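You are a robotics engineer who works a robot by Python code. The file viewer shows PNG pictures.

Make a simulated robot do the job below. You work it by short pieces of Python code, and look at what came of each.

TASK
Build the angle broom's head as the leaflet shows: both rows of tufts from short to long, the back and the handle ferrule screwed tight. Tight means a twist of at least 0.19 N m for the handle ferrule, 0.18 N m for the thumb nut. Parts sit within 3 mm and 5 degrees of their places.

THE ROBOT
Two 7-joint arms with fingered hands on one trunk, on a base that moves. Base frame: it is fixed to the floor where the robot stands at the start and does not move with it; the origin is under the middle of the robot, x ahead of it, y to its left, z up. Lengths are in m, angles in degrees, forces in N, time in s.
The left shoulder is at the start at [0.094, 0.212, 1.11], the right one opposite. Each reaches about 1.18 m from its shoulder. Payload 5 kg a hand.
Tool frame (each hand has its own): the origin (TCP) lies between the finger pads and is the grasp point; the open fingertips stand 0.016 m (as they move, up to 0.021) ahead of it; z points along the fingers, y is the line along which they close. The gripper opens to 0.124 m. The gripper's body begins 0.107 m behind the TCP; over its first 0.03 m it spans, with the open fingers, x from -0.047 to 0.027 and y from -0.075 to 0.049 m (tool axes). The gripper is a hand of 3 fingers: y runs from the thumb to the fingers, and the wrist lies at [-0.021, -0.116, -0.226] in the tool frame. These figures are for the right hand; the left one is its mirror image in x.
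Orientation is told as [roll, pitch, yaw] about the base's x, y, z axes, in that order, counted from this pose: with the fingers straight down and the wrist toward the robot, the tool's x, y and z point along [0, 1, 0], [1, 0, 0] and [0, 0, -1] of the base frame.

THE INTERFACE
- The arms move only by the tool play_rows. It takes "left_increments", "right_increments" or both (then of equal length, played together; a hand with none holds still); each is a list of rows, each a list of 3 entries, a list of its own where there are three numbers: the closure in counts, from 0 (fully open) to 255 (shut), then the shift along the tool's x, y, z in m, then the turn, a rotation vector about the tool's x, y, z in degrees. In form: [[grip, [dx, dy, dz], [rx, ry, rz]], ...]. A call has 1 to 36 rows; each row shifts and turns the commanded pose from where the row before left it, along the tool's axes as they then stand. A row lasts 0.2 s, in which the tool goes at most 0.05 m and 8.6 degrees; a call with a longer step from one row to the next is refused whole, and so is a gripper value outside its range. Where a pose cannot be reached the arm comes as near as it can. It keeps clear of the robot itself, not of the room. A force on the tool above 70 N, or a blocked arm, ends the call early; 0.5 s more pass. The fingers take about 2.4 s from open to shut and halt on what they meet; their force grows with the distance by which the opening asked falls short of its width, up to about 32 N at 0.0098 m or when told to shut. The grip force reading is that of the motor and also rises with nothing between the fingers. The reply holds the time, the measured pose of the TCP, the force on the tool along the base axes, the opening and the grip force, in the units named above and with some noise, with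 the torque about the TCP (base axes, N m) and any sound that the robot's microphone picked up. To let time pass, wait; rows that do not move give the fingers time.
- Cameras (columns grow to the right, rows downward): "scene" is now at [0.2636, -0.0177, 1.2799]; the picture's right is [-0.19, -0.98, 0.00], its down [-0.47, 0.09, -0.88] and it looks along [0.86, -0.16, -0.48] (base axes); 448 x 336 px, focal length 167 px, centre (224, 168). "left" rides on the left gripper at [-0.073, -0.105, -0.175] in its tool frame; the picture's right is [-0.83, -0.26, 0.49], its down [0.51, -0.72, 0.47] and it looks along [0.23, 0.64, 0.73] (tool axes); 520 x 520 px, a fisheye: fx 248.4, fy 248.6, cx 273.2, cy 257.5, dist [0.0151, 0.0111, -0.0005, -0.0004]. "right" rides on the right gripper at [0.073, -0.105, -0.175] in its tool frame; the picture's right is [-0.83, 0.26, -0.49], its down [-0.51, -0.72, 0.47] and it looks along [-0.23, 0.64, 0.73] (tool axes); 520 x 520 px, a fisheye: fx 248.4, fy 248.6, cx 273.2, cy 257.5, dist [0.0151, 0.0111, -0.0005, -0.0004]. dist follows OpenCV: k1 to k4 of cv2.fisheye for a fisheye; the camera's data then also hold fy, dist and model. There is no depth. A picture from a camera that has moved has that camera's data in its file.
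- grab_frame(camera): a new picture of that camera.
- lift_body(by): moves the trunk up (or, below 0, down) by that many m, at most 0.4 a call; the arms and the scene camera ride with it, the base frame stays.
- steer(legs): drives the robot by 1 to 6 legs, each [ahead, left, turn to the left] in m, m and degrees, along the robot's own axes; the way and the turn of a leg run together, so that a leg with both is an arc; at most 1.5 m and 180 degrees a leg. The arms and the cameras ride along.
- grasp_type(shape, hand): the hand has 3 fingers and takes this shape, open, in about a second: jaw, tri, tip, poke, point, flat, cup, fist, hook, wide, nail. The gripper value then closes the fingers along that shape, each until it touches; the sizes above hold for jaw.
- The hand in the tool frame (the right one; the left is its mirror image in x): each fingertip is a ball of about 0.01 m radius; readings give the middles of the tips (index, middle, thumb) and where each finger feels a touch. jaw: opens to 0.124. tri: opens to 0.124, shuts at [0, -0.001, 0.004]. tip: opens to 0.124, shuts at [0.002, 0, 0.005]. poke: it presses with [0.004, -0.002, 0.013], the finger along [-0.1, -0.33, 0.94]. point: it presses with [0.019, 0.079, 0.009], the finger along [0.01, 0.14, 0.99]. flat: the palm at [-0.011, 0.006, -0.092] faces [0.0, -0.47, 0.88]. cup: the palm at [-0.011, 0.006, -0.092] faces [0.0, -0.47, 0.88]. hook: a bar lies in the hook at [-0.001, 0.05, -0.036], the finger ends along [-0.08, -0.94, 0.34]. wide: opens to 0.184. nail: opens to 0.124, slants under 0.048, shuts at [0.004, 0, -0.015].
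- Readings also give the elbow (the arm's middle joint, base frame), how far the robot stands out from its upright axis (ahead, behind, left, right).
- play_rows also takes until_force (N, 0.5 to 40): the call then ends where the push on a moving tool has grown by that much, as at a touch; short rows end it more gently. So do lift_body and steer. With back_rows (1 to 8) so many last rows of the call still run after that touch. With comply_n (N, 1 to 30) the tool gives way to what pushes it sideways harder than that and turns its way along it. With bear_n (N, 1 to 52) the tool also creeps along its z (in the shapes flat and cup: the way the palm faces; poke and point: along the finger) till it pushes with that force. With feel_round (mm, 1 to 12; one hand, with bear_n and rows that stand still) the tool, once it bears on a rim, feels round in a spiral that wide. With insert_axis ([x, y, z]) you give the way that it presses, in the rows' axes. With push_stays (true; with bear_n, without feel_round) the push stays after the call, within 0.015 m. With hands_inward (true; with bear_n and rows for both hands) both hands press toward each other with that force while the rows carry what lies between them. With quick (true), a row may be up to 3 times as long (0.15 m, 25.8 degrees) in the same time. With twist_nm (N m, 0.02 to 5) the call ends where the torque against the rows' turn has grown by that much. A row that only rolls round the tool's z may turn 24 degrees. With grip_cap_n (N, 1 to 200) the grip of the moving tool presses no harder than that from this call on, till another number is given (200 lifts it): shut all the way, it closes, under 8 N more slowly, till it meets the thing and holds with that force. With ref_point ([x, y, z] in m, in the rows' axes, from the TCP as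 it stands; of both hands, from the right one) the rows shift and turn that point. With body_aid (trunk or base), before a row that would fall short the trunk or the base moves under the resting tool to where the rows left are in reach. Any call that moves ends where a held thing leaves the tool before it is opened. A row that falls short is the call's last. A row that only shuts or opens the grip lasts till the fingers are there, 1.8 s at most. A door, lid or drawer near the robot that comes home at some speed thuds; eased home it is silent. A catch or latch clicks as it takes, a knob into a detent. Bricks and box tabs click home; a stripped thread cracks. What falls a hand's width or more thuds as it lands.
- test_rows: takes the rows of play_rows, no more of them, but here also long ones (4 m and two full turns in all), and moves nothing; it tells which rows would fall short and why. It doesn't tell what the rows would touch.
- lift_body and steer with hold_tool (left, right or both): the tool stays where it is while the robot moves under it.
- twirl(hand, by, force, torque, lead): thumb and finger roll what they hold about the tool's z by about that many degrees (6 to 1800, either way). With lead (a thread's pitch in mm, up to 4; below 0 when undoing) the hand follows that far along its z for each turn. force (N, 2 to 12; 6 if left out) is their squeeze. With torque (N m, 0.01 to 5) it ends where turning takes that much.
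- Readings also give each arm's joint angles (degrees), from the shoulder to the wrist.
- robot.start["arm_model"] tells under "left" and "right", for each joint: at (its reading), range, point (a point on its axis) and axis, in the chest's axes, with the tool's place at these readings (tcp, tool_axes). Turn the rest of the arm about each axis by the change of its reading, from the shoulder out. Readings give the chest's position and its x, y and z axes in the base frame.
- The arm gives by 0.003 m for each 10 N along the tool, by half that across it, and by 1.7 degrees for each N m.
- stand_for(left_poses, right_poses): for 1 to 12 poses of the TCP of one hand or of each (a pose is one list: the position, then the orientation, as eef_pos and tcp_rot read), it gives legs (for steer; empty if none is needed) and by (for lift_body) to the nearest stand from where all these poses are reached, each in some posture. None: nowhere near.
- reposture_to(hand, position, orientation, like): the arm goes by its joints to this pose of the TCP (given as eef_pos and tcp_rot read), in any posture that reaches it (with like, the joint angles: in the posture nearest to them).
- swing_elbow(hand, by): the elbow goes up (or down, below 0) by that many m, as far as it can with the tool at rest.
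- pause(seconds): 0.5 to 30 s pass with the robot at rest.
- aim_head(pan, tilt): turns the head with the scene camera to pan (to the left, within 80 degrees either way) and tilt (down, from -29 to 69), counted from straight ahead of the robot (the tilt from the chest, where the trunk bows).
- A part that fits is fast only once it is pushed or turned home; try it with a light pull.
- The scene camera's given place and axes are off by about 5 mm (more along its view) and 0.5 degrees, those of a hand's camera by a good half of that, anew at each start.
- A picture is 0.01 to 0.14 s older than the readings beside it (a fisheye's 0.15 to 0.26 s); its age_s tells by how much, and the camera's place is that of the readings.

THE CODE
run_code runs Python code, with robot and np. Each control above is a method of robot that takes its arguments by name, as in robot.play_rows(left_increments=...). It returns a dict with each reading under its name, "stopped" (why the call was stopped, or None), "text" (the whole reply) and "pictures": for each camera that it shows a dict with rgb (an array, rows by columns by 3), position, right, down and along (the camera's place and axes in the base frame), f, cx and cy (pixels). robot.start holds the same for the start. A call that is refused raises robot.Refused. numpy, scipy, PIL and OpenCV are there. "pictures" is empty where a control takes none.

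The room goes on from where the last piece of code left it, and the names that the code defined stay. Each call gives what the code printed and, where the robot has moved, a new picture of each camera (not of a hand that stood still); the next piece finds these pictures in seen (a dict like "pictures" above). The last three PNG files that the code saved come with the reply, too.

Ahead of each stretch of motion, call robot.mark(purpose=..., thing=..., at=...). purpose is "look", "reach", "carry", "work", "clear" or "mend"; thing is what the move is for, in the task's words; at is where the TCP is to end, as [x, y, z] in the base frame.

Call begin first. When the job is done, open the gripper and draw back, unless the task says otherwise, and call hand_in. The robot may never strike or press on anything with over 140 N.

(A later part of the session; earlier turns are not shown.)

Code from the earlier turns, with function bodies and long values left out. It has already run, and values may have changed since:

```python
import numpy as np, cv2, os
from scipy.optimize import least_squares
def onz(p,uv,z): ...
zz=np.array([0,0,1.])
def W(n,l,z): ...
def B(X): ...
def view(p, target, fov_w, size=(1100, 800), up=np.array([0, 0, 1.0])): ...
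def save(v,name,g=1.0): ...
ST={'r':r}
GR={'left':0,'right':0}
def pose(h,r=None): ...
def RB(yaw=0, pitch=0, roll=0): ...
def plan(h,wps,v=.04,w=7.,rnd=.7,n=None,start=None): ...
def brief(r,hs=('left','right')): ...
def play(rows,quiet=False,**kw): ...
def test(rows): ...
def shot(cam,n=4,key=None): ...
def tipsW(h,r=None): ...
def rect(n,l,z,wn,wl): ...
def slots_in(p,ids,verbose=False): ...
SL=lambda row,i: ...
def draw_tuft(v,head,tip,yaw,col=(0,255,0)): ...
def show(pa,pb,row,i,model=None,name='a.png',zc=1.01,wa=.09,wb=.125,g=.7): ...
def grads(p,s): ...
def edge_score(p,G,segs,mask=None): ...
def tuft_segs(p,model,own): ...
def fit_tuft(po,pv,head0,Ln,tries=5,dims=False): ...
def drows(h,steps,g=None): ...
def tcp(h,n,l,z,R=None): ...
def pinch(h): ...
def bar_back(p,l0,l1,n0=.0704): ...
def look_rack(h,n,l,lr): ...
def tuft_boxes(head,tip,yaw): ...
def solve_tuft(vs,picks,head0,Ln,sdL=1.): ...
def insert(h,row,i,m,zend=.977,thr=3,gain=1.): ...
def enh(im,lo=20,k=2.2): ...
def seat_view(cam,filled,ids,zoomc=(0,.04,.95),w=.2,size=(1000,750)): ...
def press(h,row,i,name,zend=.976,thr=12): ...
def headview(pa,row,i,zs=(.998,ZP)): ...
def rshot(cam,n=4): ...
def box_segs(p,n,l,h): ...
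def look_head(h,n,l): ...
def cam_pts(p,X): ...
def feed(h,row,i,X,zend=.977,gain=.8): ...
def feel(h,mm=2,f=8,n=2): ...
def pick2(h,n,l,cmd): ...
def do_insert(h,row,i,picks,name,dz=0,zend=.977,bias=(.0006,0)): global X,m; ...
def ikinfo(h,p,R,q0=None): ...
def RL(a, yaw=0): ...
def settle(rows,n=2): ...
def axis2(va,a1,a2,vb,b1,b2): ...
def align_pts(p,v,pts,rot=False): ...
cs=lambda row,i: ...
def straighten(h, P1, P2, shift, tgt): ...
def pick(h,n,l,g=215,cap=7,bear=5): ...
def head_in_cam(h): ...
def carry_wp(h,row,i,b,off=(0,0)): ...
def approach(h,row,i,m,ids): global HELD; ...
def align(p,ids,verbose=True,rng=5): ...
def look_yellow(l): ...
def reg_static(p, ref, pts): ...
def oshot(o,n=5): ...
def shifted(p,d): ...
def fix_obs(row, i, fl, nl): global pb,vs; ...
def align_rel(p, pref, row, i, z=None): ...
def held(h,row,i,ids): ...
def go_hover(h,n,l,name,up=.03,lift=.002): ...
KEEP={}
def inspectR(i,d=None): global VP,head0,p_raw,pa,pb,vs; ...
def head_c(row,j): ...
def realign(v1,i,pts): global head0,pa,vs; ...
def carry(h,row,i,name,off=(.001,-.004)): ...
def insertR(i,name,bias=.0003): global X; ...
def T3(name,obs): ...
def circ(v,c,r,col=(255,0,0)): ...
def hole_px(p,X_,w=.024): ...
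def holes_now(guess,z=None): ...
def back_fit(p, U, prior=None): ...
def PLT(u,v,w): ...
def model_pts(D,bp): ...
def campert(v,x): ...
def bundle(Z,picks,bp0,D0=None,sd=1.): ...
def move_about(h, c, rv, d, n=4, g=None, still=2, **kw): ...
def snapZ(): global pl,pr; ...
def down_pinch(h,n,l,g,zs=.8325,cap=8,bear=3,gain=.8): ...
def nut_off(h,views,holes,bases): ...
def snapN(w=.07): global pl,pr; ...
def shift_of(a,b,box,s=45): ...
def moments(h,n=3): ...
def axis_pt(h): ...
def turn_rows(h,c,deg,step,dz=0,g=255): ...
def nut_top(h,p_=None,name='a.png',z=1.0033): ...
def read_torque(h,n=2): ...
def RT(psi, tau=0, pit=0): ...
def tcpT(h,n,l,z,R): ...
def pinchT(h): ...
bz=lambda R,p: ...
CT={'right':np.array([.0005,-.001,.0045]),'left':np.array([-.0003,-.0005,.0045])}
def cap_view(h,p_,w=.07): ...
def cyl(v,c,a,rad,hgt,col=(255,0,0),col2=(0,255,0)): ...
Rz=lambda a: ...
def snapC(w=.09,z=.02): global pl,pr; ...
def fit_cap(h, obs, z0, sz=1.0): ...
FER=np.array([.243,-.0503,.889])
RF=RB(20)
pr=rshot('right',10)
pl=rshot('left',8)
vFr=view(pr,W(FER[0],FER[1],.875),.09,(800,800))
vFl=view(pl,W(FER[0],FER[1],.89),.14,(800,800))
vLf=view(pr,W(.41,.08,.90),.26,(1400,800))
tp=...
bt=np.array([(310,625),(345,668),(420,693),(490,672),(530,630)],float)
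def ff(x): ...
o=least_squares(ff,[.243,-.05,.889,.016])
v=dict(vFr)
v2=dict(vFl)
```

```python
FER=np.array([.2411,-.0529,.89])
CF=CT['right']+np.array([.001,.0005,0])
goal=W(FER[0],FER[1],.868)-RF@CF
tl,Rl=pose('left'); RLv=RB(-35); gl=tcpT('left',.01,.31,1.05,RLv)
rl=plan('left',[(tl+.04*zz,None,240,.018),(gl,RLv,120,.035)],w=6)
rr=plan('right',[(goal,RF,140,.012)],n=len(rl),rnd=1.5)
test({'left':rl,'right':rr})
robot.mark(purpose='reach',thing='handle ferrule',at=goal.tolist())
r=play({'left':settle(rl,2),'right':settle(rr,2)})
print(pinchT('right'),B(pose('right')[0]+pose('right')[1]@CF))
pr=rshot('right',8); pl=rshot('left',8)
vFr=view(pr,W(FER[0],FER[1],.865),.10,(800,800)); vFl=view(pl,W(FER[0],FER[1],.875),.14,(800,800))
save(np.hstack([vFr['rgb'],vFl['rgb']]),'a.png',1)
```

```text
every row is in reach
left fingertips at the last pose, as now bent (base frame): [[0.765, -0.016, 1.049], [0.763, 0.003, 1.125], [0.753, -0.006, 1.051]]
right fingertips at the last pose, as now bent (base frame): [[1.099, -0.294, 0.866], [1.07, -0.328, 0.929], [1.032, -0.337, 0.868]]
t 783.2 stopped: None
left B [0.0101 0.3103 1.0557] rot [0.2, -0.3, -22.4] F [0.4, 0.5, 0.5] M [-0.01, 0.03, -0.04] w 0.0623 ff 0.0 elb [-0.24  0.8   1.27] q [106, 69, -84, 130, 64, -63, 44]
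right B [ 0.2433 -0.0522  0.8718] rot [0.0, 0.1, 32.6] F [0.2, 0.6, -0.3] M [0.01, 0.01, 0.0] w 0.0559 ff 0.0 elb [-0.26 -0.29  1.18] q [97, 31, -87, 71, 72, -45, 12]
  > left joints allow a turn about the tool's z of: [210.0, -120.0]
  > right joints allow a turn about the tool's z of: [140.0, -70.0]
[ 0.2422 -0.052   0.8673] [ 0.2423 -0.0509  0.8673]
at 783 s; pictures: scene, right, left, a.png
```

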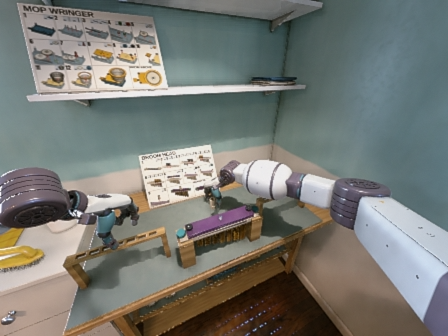

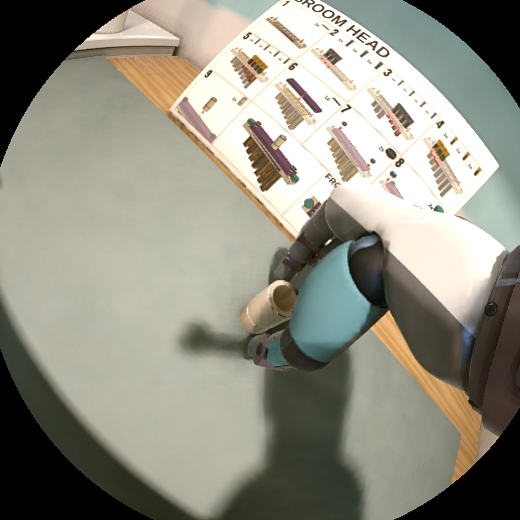

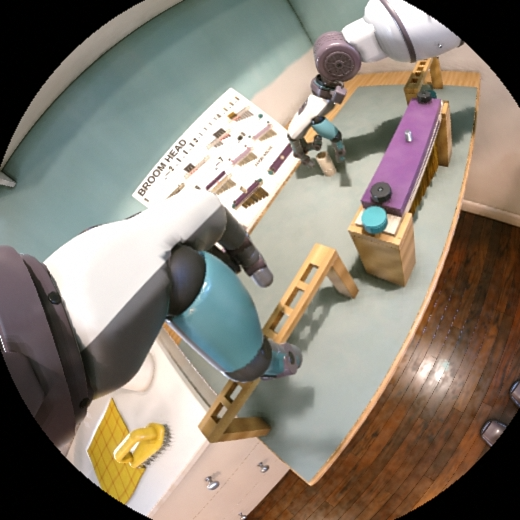

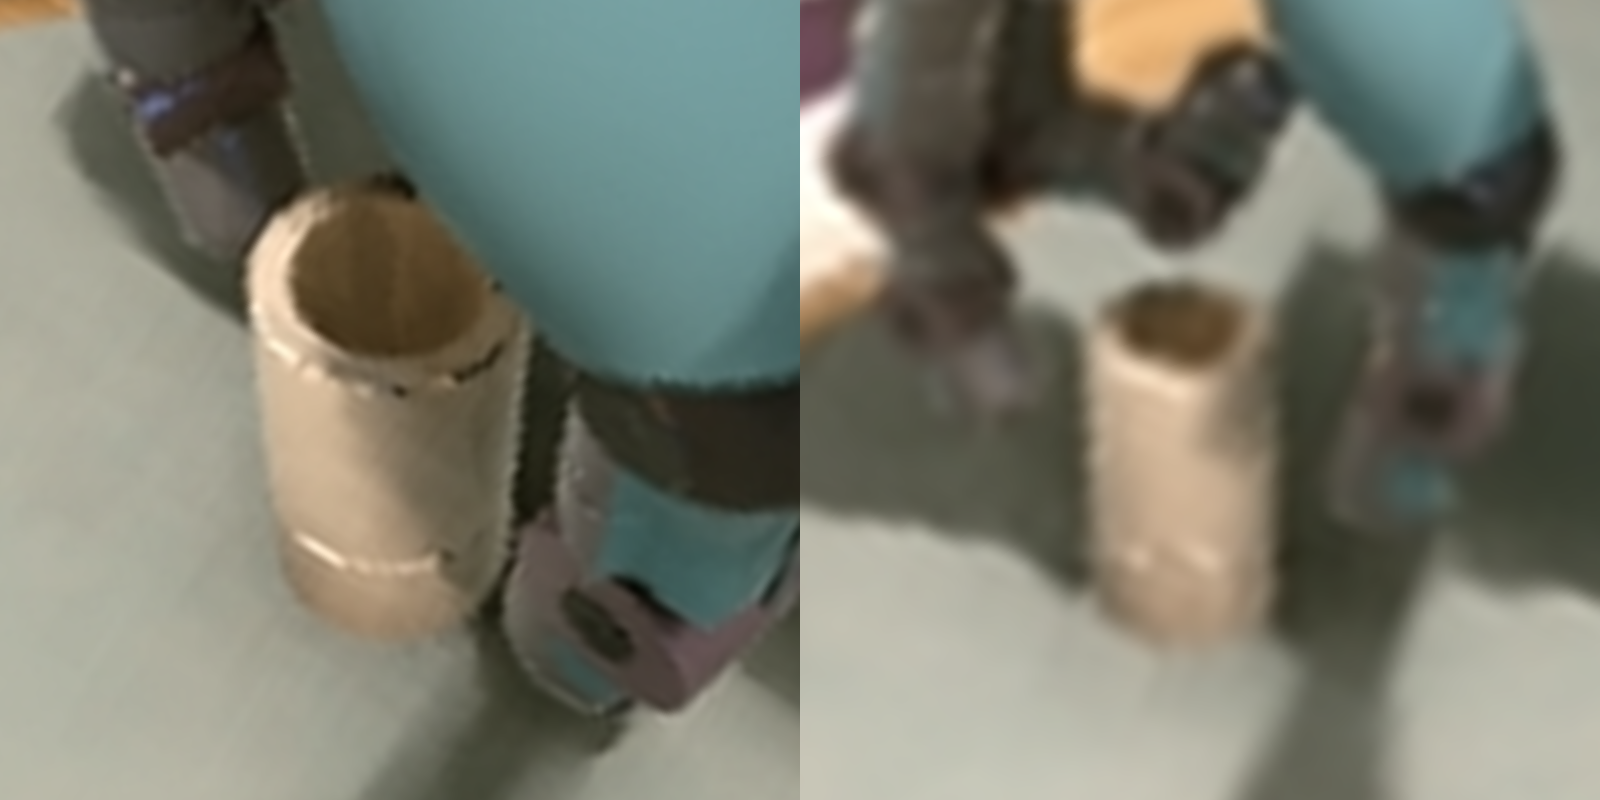

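```python
tp=np.array([(247,275),(268,220),(315,187),(370,177),(528,320),(500,362),(450,388),(390,393),(320,375),(268,332)],float)
bt=np.array([(283,565),(305,605),(350,630),(400,638),(450,622)],float)
def ff(x):
    c=W(x[0],x[1],x[2]); out=list((np.linalg.norm(np.array([onz(vFr,p,x[2]) for p in tp])-c,axis=1)-x[3])/.0004)
    c=W(x[0],x[1],.8325); out+=list((np.linalg.norm(np.array([onz(vFr,p,.8325) for p in bt])-c,axis=1)-x[3])/.0006)
    return out+[(x[2]-.8895)/.001]
o=least_squares(ff,[.243,-.05,.889,.016]); print(o.x.round(4),np.round(ff(o.x),1))
t,R=pose('right'); print('ferrule axis in tool', (R.T@(W(o.x[0],o.x[1],.868)-t)).round(4),'CF',CF)
v=dict(vFr); v['rgb']=v['rgb'].copy(); cyl(v,W(*o.x[:3]),zz,o.x[3],o.x[2]-.8325); save(v['rgb'],'a.png',1)
```

```text
[ 0.2414 -0.0522  0.8891  0.0163] [ 0.8  1.5  0.6 -1.9 -0.1  1.1  0.9 -0.5 -1.1 -1.  -0.2  0.5 -0.1  0.1 -0.8 -0.4]
ferrule axis in tool [ 0.0007 -0.0018  0.0038] CF [ 0.0015 -0.0005  0.0045]
at 783 s; pictures: a.png
```

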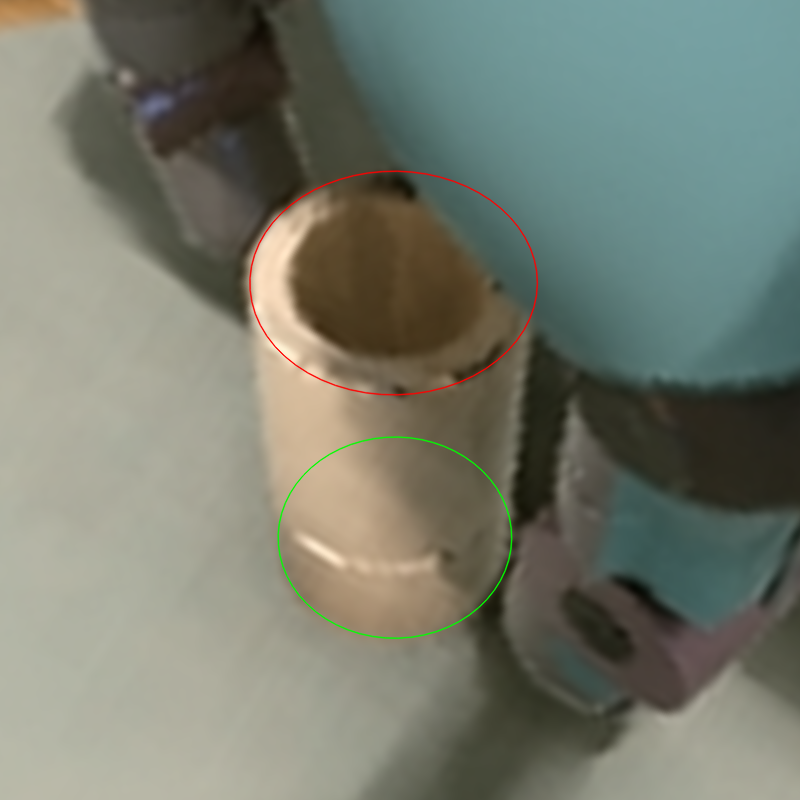

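```python
r=play({'right':[[165,[-.0003,-.0007,0],[0,0,0]],[255,[0,0,0],[0,0,0]],[255,[0,0,0],[0,0,0]],[255,[0,0,0],[0,0,0]]]},grip_cap_n=8)
print(r['right_fingertips'])
pr=rshot('right',8); pl=rshot('left',8)
vFr=view(pr,W(FER[0],FER[1],.865),.10,(800,800)); vFl=view(pl,W(FER[0],FER[1],.875),.14,(800,800))
save(np.hstack([vFr['rgb'],vFl['rgb']]),'a.png',1)
```

```text
t 785.9 stopped: None
right B [ 0.2425 -0.0531  0.8726] rot [0.0, 0.0, 32.6] F [0.0, 0.1, 0.3] M [0.04, 0.01, 0.0] w 0.0244 ff 7.9 elb [-0.26 -0.29  1.17] q [97, 31, -87, 71, 72, -45, 11]
  > right_touch: [[0.003, 0.0144, 0.0052], -, [0.0006, -0.0166, 0.0033]]
  > right joints allow a turn about the tool's z of: [140.0, -70.0]
[[0.0026, 0.0207, 0.005], [-0.0135, -0.0039, -0.0684], [0.0, -0.0245, 0.0029]]
at 786 s; pictures: scene, right, a.png
```

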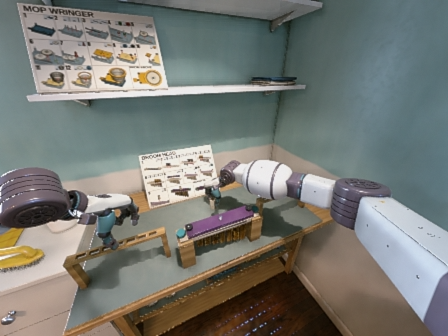

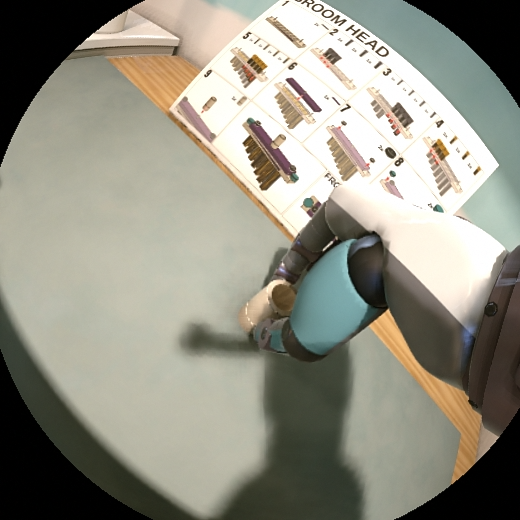

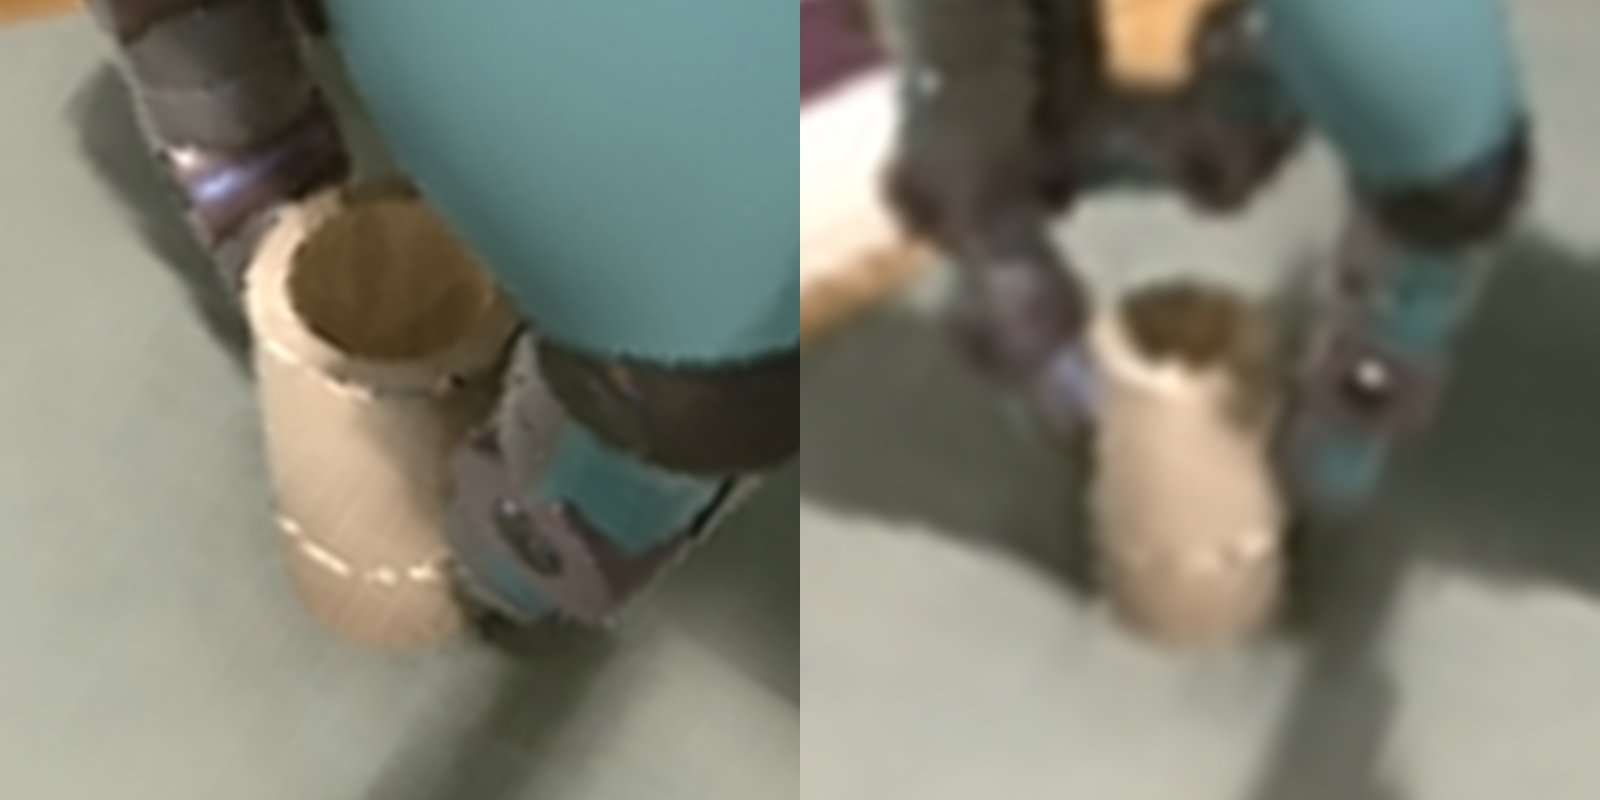

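```python
t,R=pose('right'); CF=np.array([.0013,-.0015,.0045]); HB=B(t+R@CF)[2]-.8325; print('pinch above the foot',HB)
SC=np.array([.0025,0.0])
def tF(n,l,z,R_=None): return W(n,l,z)-(RF if R_ is None else R_)@CF
goal=tF(SC[0],SC[1],1.003+.025+HB)
rr=plan('right',[(t+.03*zz,RF,255,.008),(tF(.20,-.045,1.02),RF,255,.018),(tF(.09,-.02,1.068),RF,255,.018),(goal,RF,255,.015)],rnd=1.0)
print(len(rr)); test({'right':rr})
robot.mark(purpose='carry',thing='handle ferrule',at=goal.tolist())
r=play({'right':settle(rr,3)})
t,R=pose('right'); print(B(t+R@CF))
def snapF(w=.11,z=1.04):
    global pl,pr,vFr,vFl
    pr=rshot('right',10); pl=rshot('left',10)
    vFr=view(pr,W(SC[0],SC[1],z),w,(800,900)); vFl=view(pl,W(SC[0],SC[1],z),w,(800,900))
    save(np.hstack([vFr['rgb'],vFl['rgb']]),'a.png',1)
snapF()
```

```text
pinch above the foot 0.035600000000000076
28
every row is in reach
right fingertips at the last pose, as now bent (base frame): [[0.84, -0.301, 1.062], [0.827, -0.327, 1.137], [0.802, -0.328, 1.065]]
t 788.5 stopped: stopped in row 11 (right hand): the held thing left the tool; the commanded pose is now the measured one
right B [ 0.2235 -0.051   0.9598] rot [0.0, 0.0, 32.6] F [0.6, 0.5, -0.6] M [0.03, 0.08, 0.05] w 0.0075 ff 0.1 elb [-0.27 -0.31  1.21] q [102, 35, -85, 79, 72, -51, 16]
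  > right joints allow a turn about the tool's z of: [160.0, -90.0]
  > stopped in row 11 (right hand): the held thing left the tool; the commanded pose is now the measured one
[ 0.2216 -0.0503  0.9553]
at 789 s; pictures: scene, right, a.png
```

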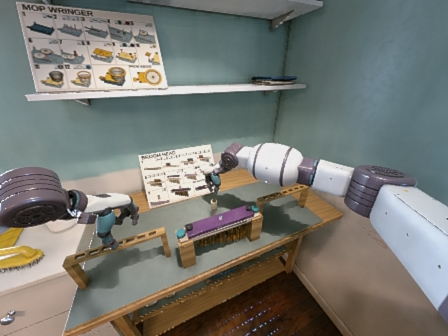

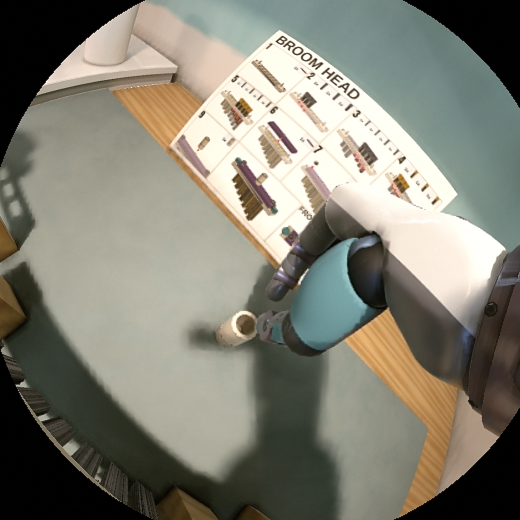

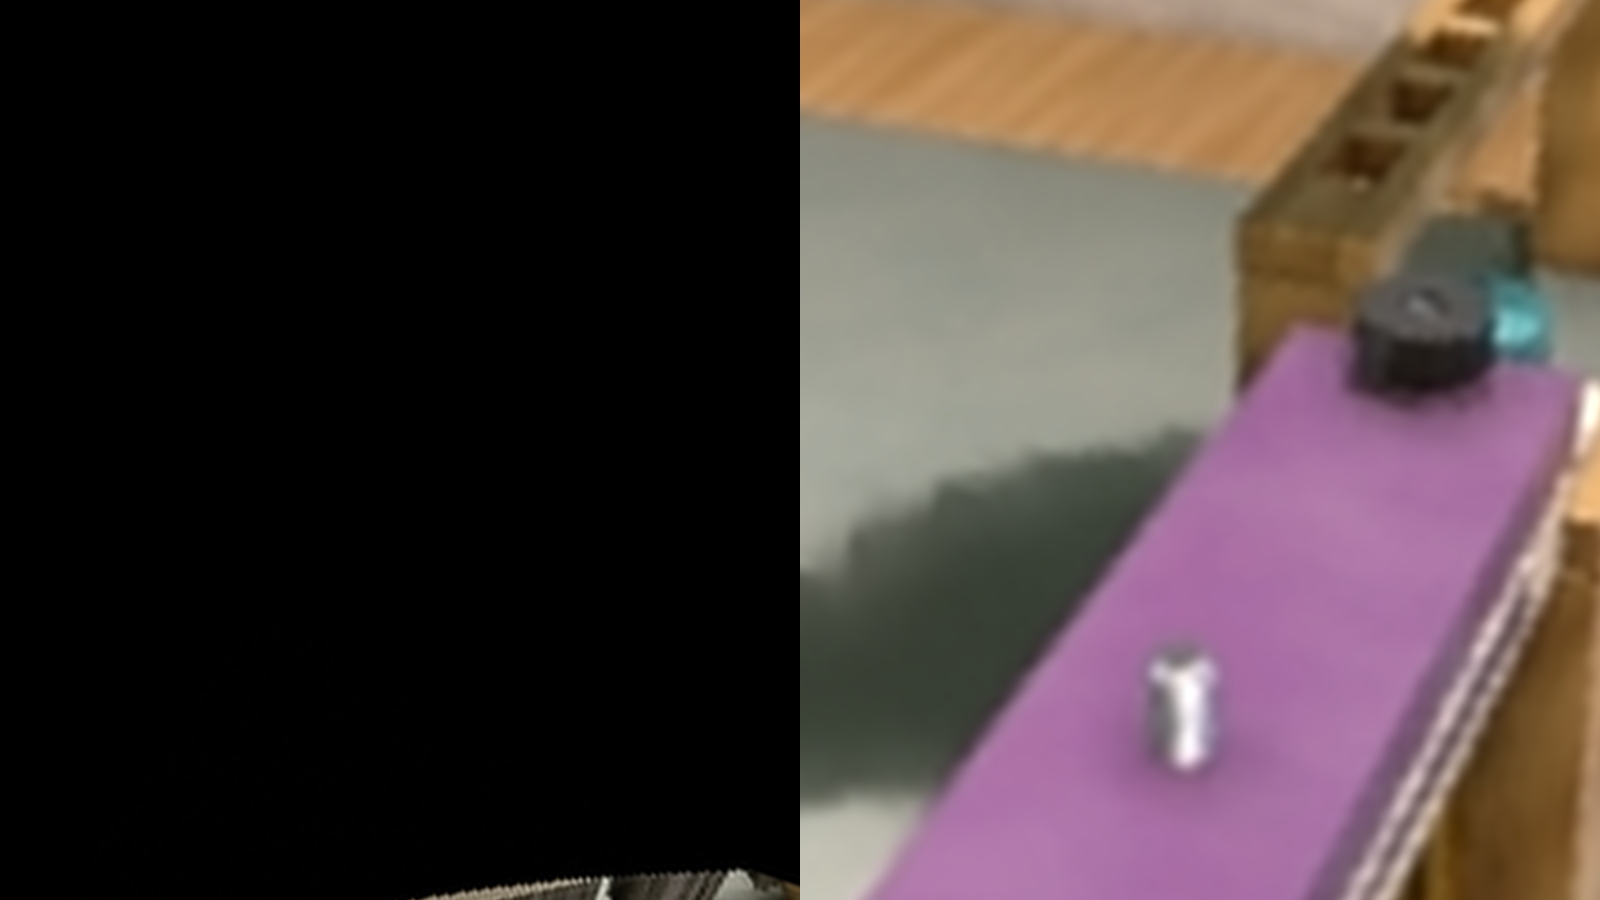

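```python
print(r['text'])
vFr=view(pr,W(FER[0],FER[1],.865),.12,(800,800)); vFl=view(pl,W(FER[0],FER[1],.875),.14,(800,800))
for v in (vFr,vFl):
    v['rgb']=v['rgb'].copy(); cyl(v,W(.2414,-.0522,.889),zz,.0163,.0565)
save(np.hstack([vFr['rgb'],vFl['rgb']]),'a.png',1)
```

```text
t: 788.5
left_eef_pos: [0.7636, -0.0099, 1.0547]
left_tcp_rot: [0.2, -0.3, -22.4]
left_wrist_force: [0.4, 0.6, 0.4]
left_moment: [0.0, 0.03, -0.01]
left_grip_width: 0.0633
left_finger_force: 0.1
left_shape: tip
left_fingertips: [[-0.0004, 0.0431, 0.0053], [0.0123, -0.0041, -0.0574], [-0.0002, -0.0434, 0.0023]]
left_joint angles: [106.8, 69.5, -83.8, 130.3, 63.7, -63.4, 43.9]
left_elbow: [0.4138, 0.4206, 1.269]
right_eef_pos: [1.0472, -0.3168, 0.9598]
right_tcp_rot: [0.0, 0.0, 32.6]
right_wrist_force: [0.6, 0.5, -0.6]
right_moment: [0.03, 0.08, 0.05]
right_grip_width: 0.0075
right_finger_force: 0.1
right_shape: tip
right_fingertips: [[0.0017, 0.015, 0.0065], [-0.013, -0.005, -0.0564], [-0.0004, -0.0166, 0.0035]]
right_joint angles: [101.9, 34.6, -84.7, 79.4, 72.1, -51.4, 15.5]
right_elbow: [0.6194, -0.6808, 1.2129]
right joints allow a turn about the tool's z of: [160.0, -90.0]
trunk travel left (down, up): [-0.476, 0.087]
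robot x, y, heading: [0.1551, -0.2286, -0.0]
stands out: [0.952, 0.26, 0.727, 0.539]
chest position: [0.1965, -0.2265, 1.2939]
chest axes: [[0.9216, 0.0, -0.3882], [0.0, 1.0, 0.0], [0.3882, 0.0, 0.9216]]
head pan, tilt: [-10.8, 28.7]
stopped in row 11 (right hand): the held thing left the tool; the commanded pose is now the measured one
at 789 s; pictures: a.png
```

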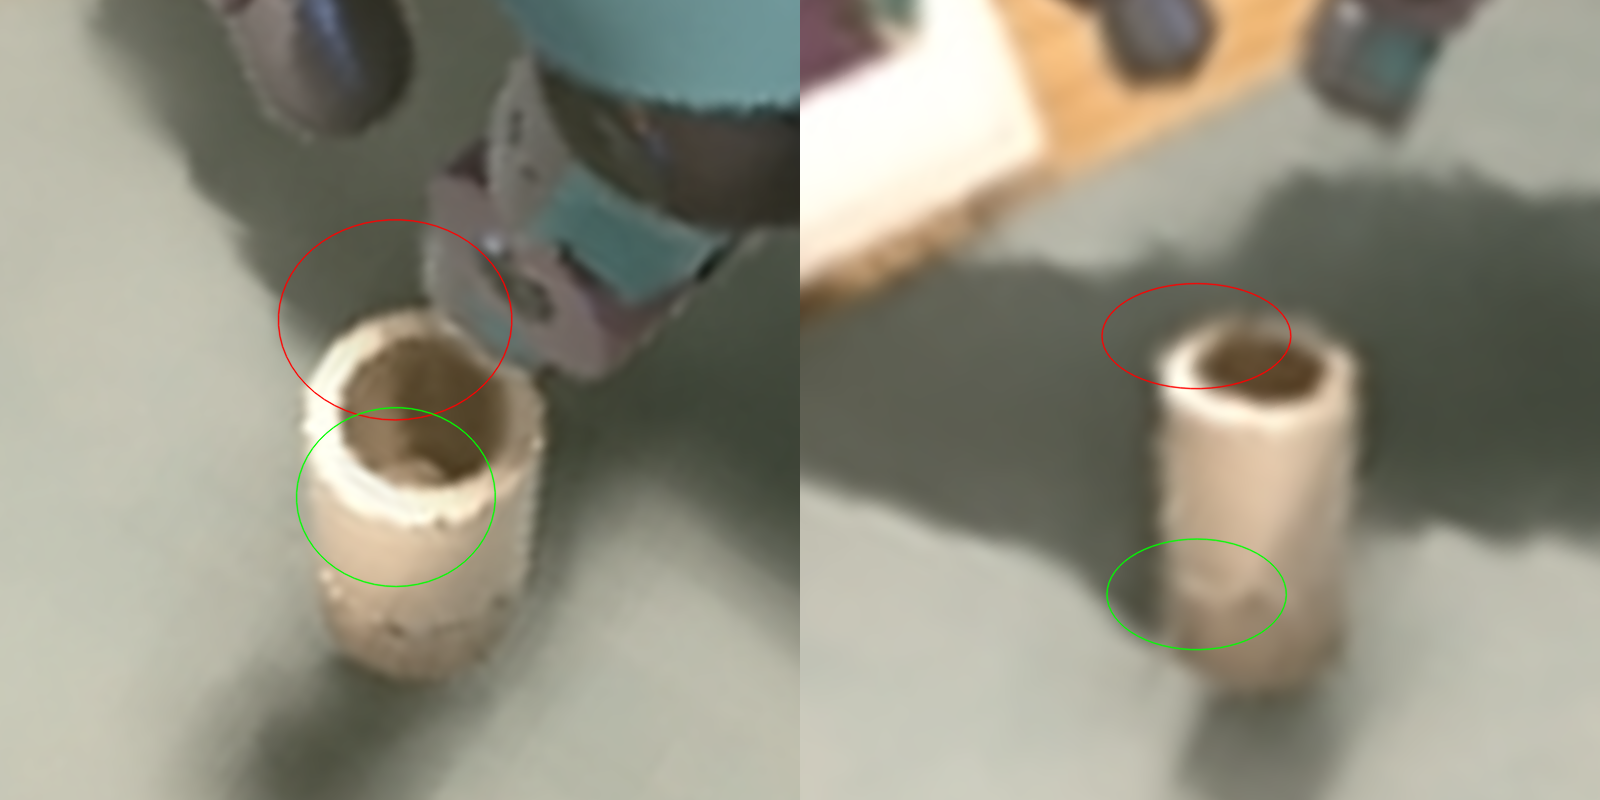

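```python
tp=np.array([(306,415),(318,365),(360,325),(410,311),(544,410),(530,470),(485,510),(430,526),(365,512),(320,468)],float)
bt=np.array([(318,605),(345,655),(415,685),(475,668),(510,630)],float)
def ff(x):
    c=W(x[0],x[1],x[2]); out=list((np.linalg.norm(np.array([onz(vFr,p,x[2]) for p in tp])-c,axis=1)-x[3])/.0004)
    c=W(x[0],x[1],.8325); out+=list((np.linalg.norm(np.array([onz(vFr,p,.8325) for p in bt])-c,axis=1)-x[3])/.0006)
    return out+[(x[2]-.8893)/.001]
o=least_squares(ff,[.22,-.05,.889,.016]); print(o.x.round(4),np.round(ff(o.x),1))
t,R=pose('right'); print('ferrule axis in tool', (R.T@(W(o.x[0],o.x[1],.868)-t)).round(4))
FER=o.x[:3].copy()
# planned path, for comparison
p=tF(.2412,-.0526,.868); 
for i,rw in enumerate(rr[:12]):
    p=p+RF@np.array(rw[1]); print(i+1,B(p+RF@CF).round(4))
print(B(onz(vFl,(460,370),.8893)))
```

```text
[ 0.2247 -0.0525  0.8902  0.0164] [-1.1  0.1  0.6  0.3 -0.3 -0.1 -0.2  0.5  0.3 -0.9  0.4  0.6  0.8  0.  -0.5  0.9]
ferrule axis in tool [-0.0019  0.0006  0.0918]
1 [ 0.2412 -0.0526  0.8684]
2 [ 0.2412 -0.0526  0.8709]
3 [ 0.2412 -0.0526  0.8763]
4 [ 0.2412 -0.0526  0.8838]
5 [ 0.2407 -0.0525  0.8925]
6 [ 0.2385 -0.0521  0.9038]
7 [ 0.2343 -0.0513  0.9185]
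8 [ 0.2288 -0.0503  0.9351]
9 [ 0.2232 -0.0493  0.9519]
10 [ 0.2176 -0.0483  0.9688]
11 [ 0.212  -0.0473  0.9856]
12 [ 0.2059 -0.0461  1.0019]
[ 0.2257 -0.0517  0.8893]
at 789 s; pictures: none, as the robot has not moved
```

```python
robot.mark(purpose='mend',thing='handle ferrule',at=tF(FER[0],FER[1],.859).tolist())
r=robot.grasp_type(shape='tri',hand='right'); ST['r']=r; GR['right']=0
brief(r,('right',)); print(r['right_fingertips'])
```

```text
t 789.5 stopped: None
right B [ 0.2215 -0.0506  0.9588] rot [0.0, 0.1, 32.6] F [0.5, 0.7, -1.3] M [0.02, -0.02, -0.02] w 0.114 ff 0.0 elb [-0.27 -0.31  1.21] q [102, 35, -85, 79, 72, -51, 15]
[[0.01, 0.0631, 0.0057], [-0.0129, 0.062, 0.0054], [0.0012, -0.0691, 0.0025]]
at 790 s; pictures: scene, right
```

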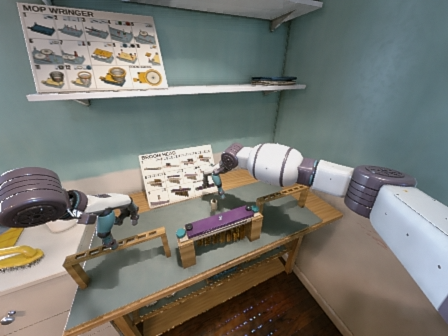

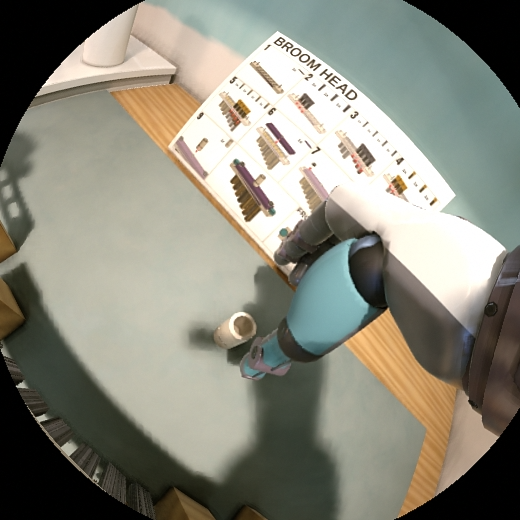

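```python
CF=np.array([-.0012,.0003,.0045]); RF=RB(20.5)
goal=tF(FER[0],FER[1],.859)
rr=plan('right',[(tF(FER[0],FER[1],.91),RF,95,.02),(goal,RF,145,.014)],rnd=1.)
r=play({'right':settle(rr,2)})
t,R=pose('right'); print(B(t+R@CF),r['right_fingertips'])
pr=rshot('right',8); pl=rshot('left',8)
vFr=view(pr,W(FER[0],FER[1],.865),.10,(800,800)); vFl=view(pl,W(FER[0],FER[1],.875),.14,(800,800))
v=dict(vFr); v['rgb']=v['rgb'].copy(); cyl(v,t+R@CF+zz*(.8895-B(t+R@CF)[2]),zz,.0163,.057)
save(np.hstack([v['rgb'],vFl['rgb']]),'a.png',1)
```

```text
t 794.6 stopped: None
right B [ 0.2243 -0.0517  0.8637] rot [0.0, 0.1, 32.6] F [0.5, 0.4, -0.8] M [0.0, 0.02, -0.01] w 0.0535 ff 0.1 elb [-0.27 -0.3   1.17] q [96, 32, -87, 74, 69, -45, 14]
  > right joints allow a turn about the tool's z of: [150.0, -80.0]
[ 0.225  -0.0527  0.8592] [[0.0118, 0.0357, 0.0049], [-0.0127, 0.0374, 0.0049], [0.0001, -0.0379, 0.0035]]
at 795 s; pictures: scene, right, a.png
```

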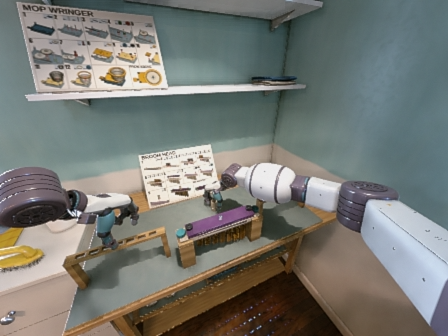

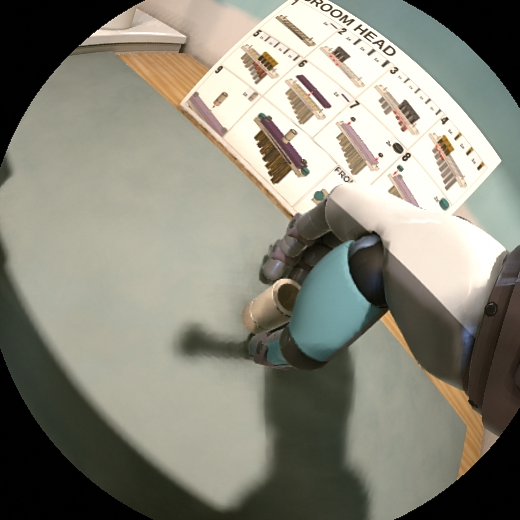

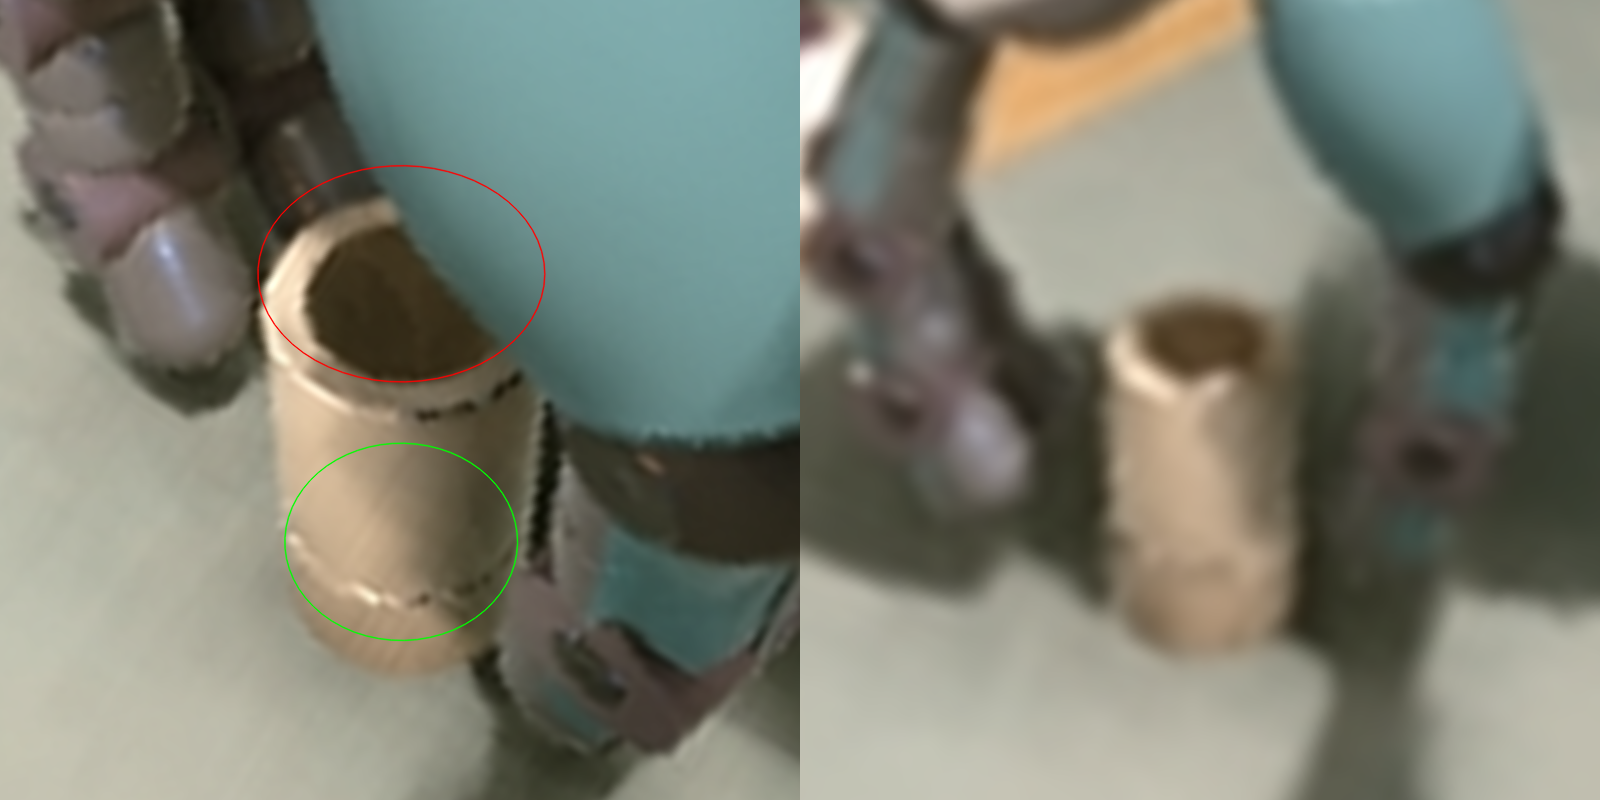

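```python
tp=np.array([(262,305),(280,255),(325,215),(380,200),(520,382),(470,408),(410,416),(340,404),(285,365)],float)
bt=np.array([(290,590),(310,635),(355,667),(405,676),(460,662)],float)
o=least_squares(ff,[.22,-.05,.889,.016]); print(o.x.round(4),np.round(ff(o.x),1))
t,R=pose('right'); ax=R.T@(W(o.x[0],o.x[1],.859)-t); print('ferrule axis in tool', ax.round(4))
v=dict(vFr); v['rgb']=v['rgb'].copy(); cyl(v,W(*o.x[:3]),zz,o.x[3],o.x[2]-.8325); save(v['rgb'],'a.png',1)
```

```text
[ 0.2196 -0.0522  0.8899  0.0162] [ 0.3 -0.   0.4 -0.6  0.8  0.  -0.8 -0.4 -0.2  0.2  0.5  0.5  0.2 -0.5  0.6]
ferrule axis in tool [ 0.0012 -0.0046  0.0047]
at 795 s; pictures: a.png
```

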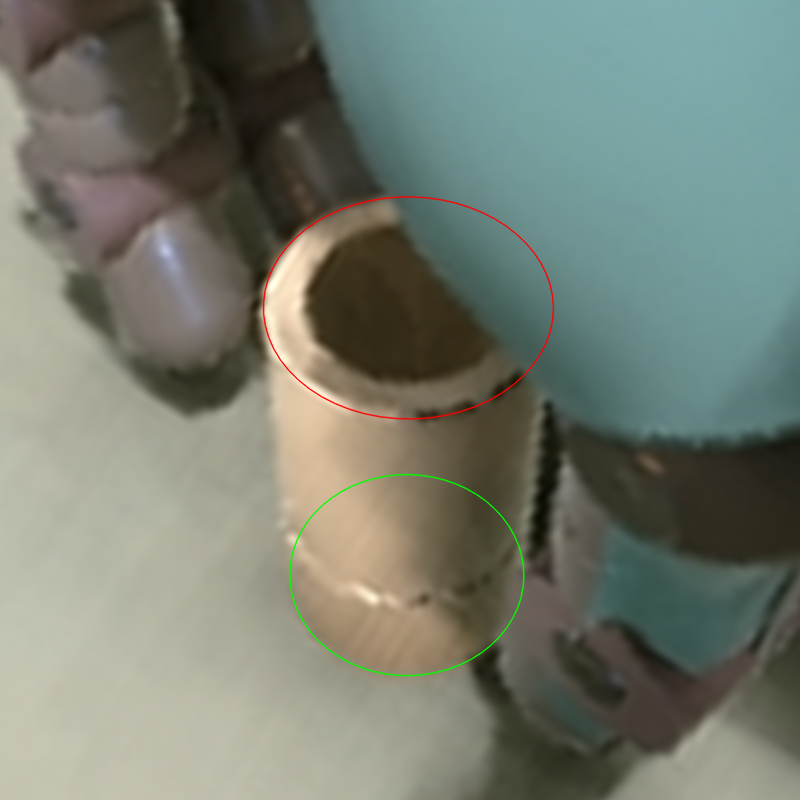

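```python
FER=o.x[:3].copy(); CF=np.array([-.0005,0.,.0045]); d=ax-CF; d[2]=0
r=play({'right':[[150,(d*.5).tolist(),[0,0,0]],[158,(d*.45).tolist(),[0,0,0]],[165,[0,0,0],[0,0,0]],[255,[0,0,0],[0,0,0]],[255,[0,0,0],[0,0,0]],[255,[0,0,0],[0,0,0]]]},grip_cap_n=10)
t,R=pose('right'); print(B(t+R@CF),r['right_fingertips'])
def inhand(w=.10):
    global pr,pl
    pr=rshot('right',8); pl=rshot('left',8); t,R=pose('right'); c=t+R@CF
    v=view(pr,c+.004*zz,w,(800,800)); v2=view(pl,c+.004*zz,.14,(800,800)); return v,v2
g0,g0l=inhand(); save(np.hstack([g0['rgb'],g0l['rgb']]),'a.png',1)
```

```text
t 797.2 stopped: None
right B [ 0.2216 -0.0517  0.8628] rot [0.0, 0.1, 32.6] F [0.5, 0.3, 0.9] M [0.01, 0.0, 0.0] w 0.0223 ff 7.1 elb [-0.27 -0.3   1.16] q [96, 33, -87, 75, 69, -45, 15]
  > right_touch: [[0.0082, 0.015, 0.006], [-0.0085, 0.0132, 0.0048], [0.0023, -0.015, 0.0035]]
  > right joints allow a turn about the tool's z of: [150.0, -80.0]
[ 0.2217 -0.0522  0.8583] [[0.0126, 0.021, 0.005], [-0.0116, 0.0197, 0.0047], [-0.0002, -0.0234, 0.0042]]
at 797 s; pictures: scene, right, a.png
```

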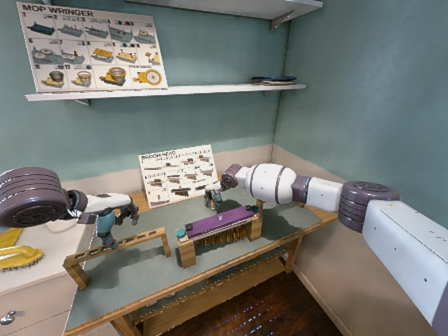

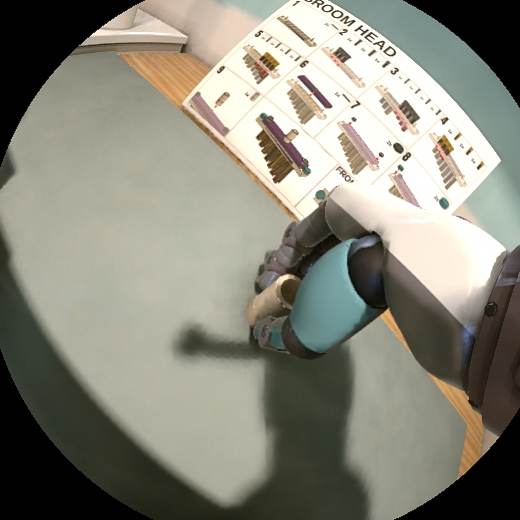

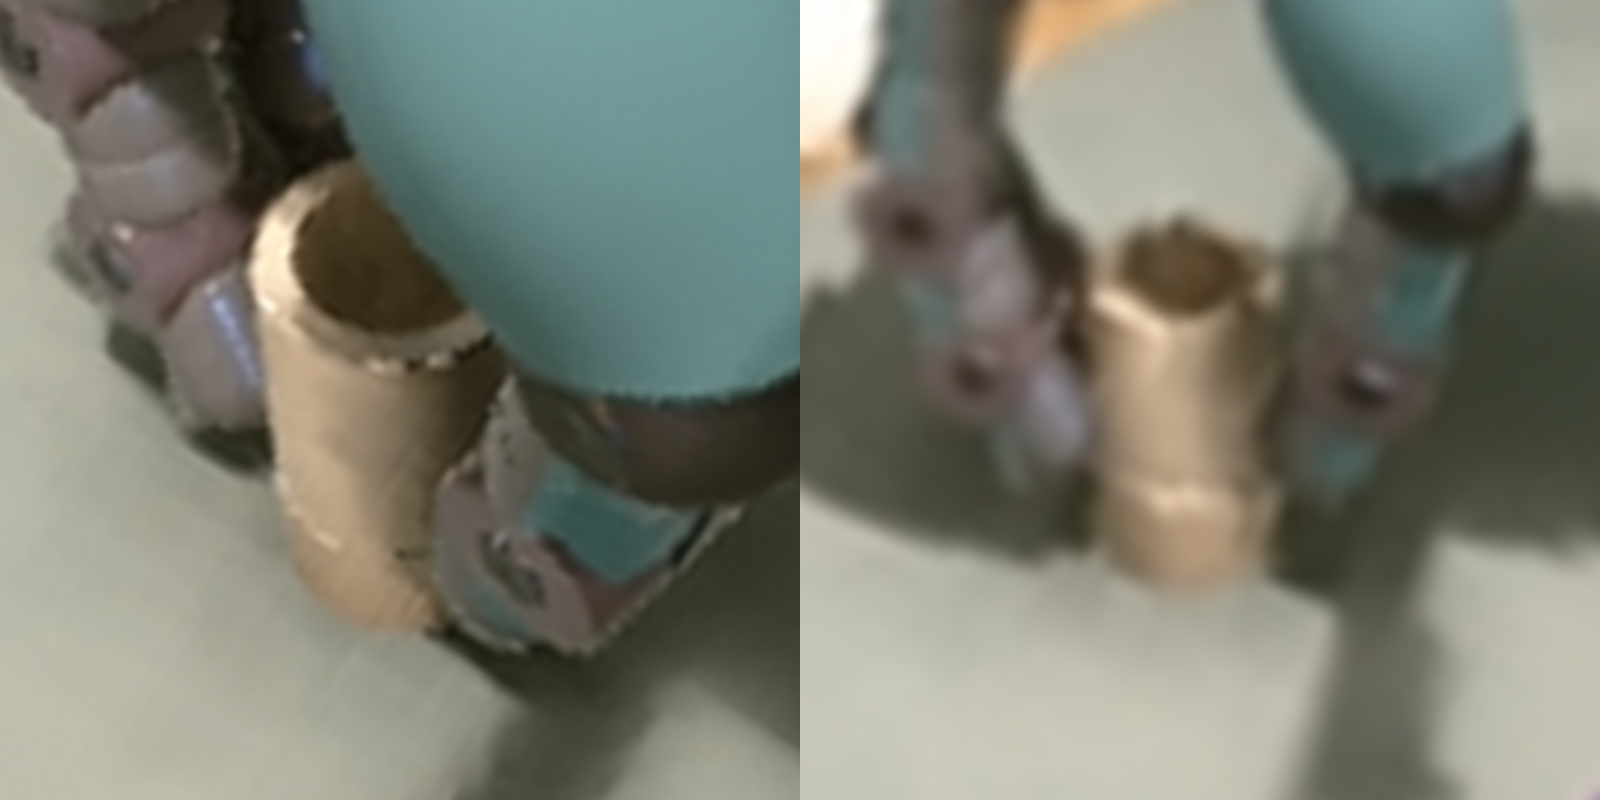

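```python
robot.mark(purpose='carry',thing='handle ferrule',at=tF(SC[0],SC[1],1.054).tolist())
r=play({'right':settle(drows('right',[(0,0,.002),(0,0,.005),(0,0,.005),(0,0,.003)]),3)})
print(r['right_fingertips'],r.get('right_mean force'))
g1,g1l=inhand()
r=robot.pause(seconds=1.); ST['r']=r; brief(r,('right',)); print(r['right_fingertips'],r['right_mean force'])
g2,g2l=inhand()
save(np.hstack([g1['rgb'],g2['rgb']]),'a.png',1); save(np.hstack([g1l['rgb'],g2l['rgb']]),'b.png',1)
```

```text
t 798.7 stopped: None
right B [ 0.2207 -0.0526  0.8775] rot [0.0, 0.1, 32.6] F [0.1, 0.3, -0.3] M [0.03, -0.04, -0.01] w 0.0212 ff 7.0 elb [-0.27 -0.31  1.17] q [97, 33, -86, 76, 69, -46, 15]
  > right_touch: [[0.0073, 0.0136, 0.0043], [-0.0081, 0.0129, 0.0051], [-0.0003, -0.0147, 0.0038]]
  > right joints allow a turn about the tool's z of: [150.0, -80.0]
[[0.0117, 0.0202, 0.0055], [-0.0116, 0.0197, 0.0047], [-0.0002, -0.0234, 0.0042]] [-0.1, 0.07, -0.07]
t 799.7 stopped: None
right B [ 0.2207 -0.0525  0.8774] rot [0.0, 0.1, 32.6] F [-0.4, -0.3, -0.6] M [-0.02, -0.02, -0.01] w 0.0212 ff 6.5 elb [-0.27 -0.31  1.17] q [97, 33, -86, 76, 69, -46, 15]
  > right_touch: [[0.0077, 0.014, 0.0045], [-0.0081, 0.013, 0.0042], [0.0008, -0.0148, 0.0042]]
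[[0.0117, 0.0202, 0.0055], [-0.0116, 0.0197, 0.0047], [-0.0002, -0.0234, 0.0042]] [-0.12, 0.34, -0.18]
at 800 s; pictures: scene, right, a.png, b.png
```

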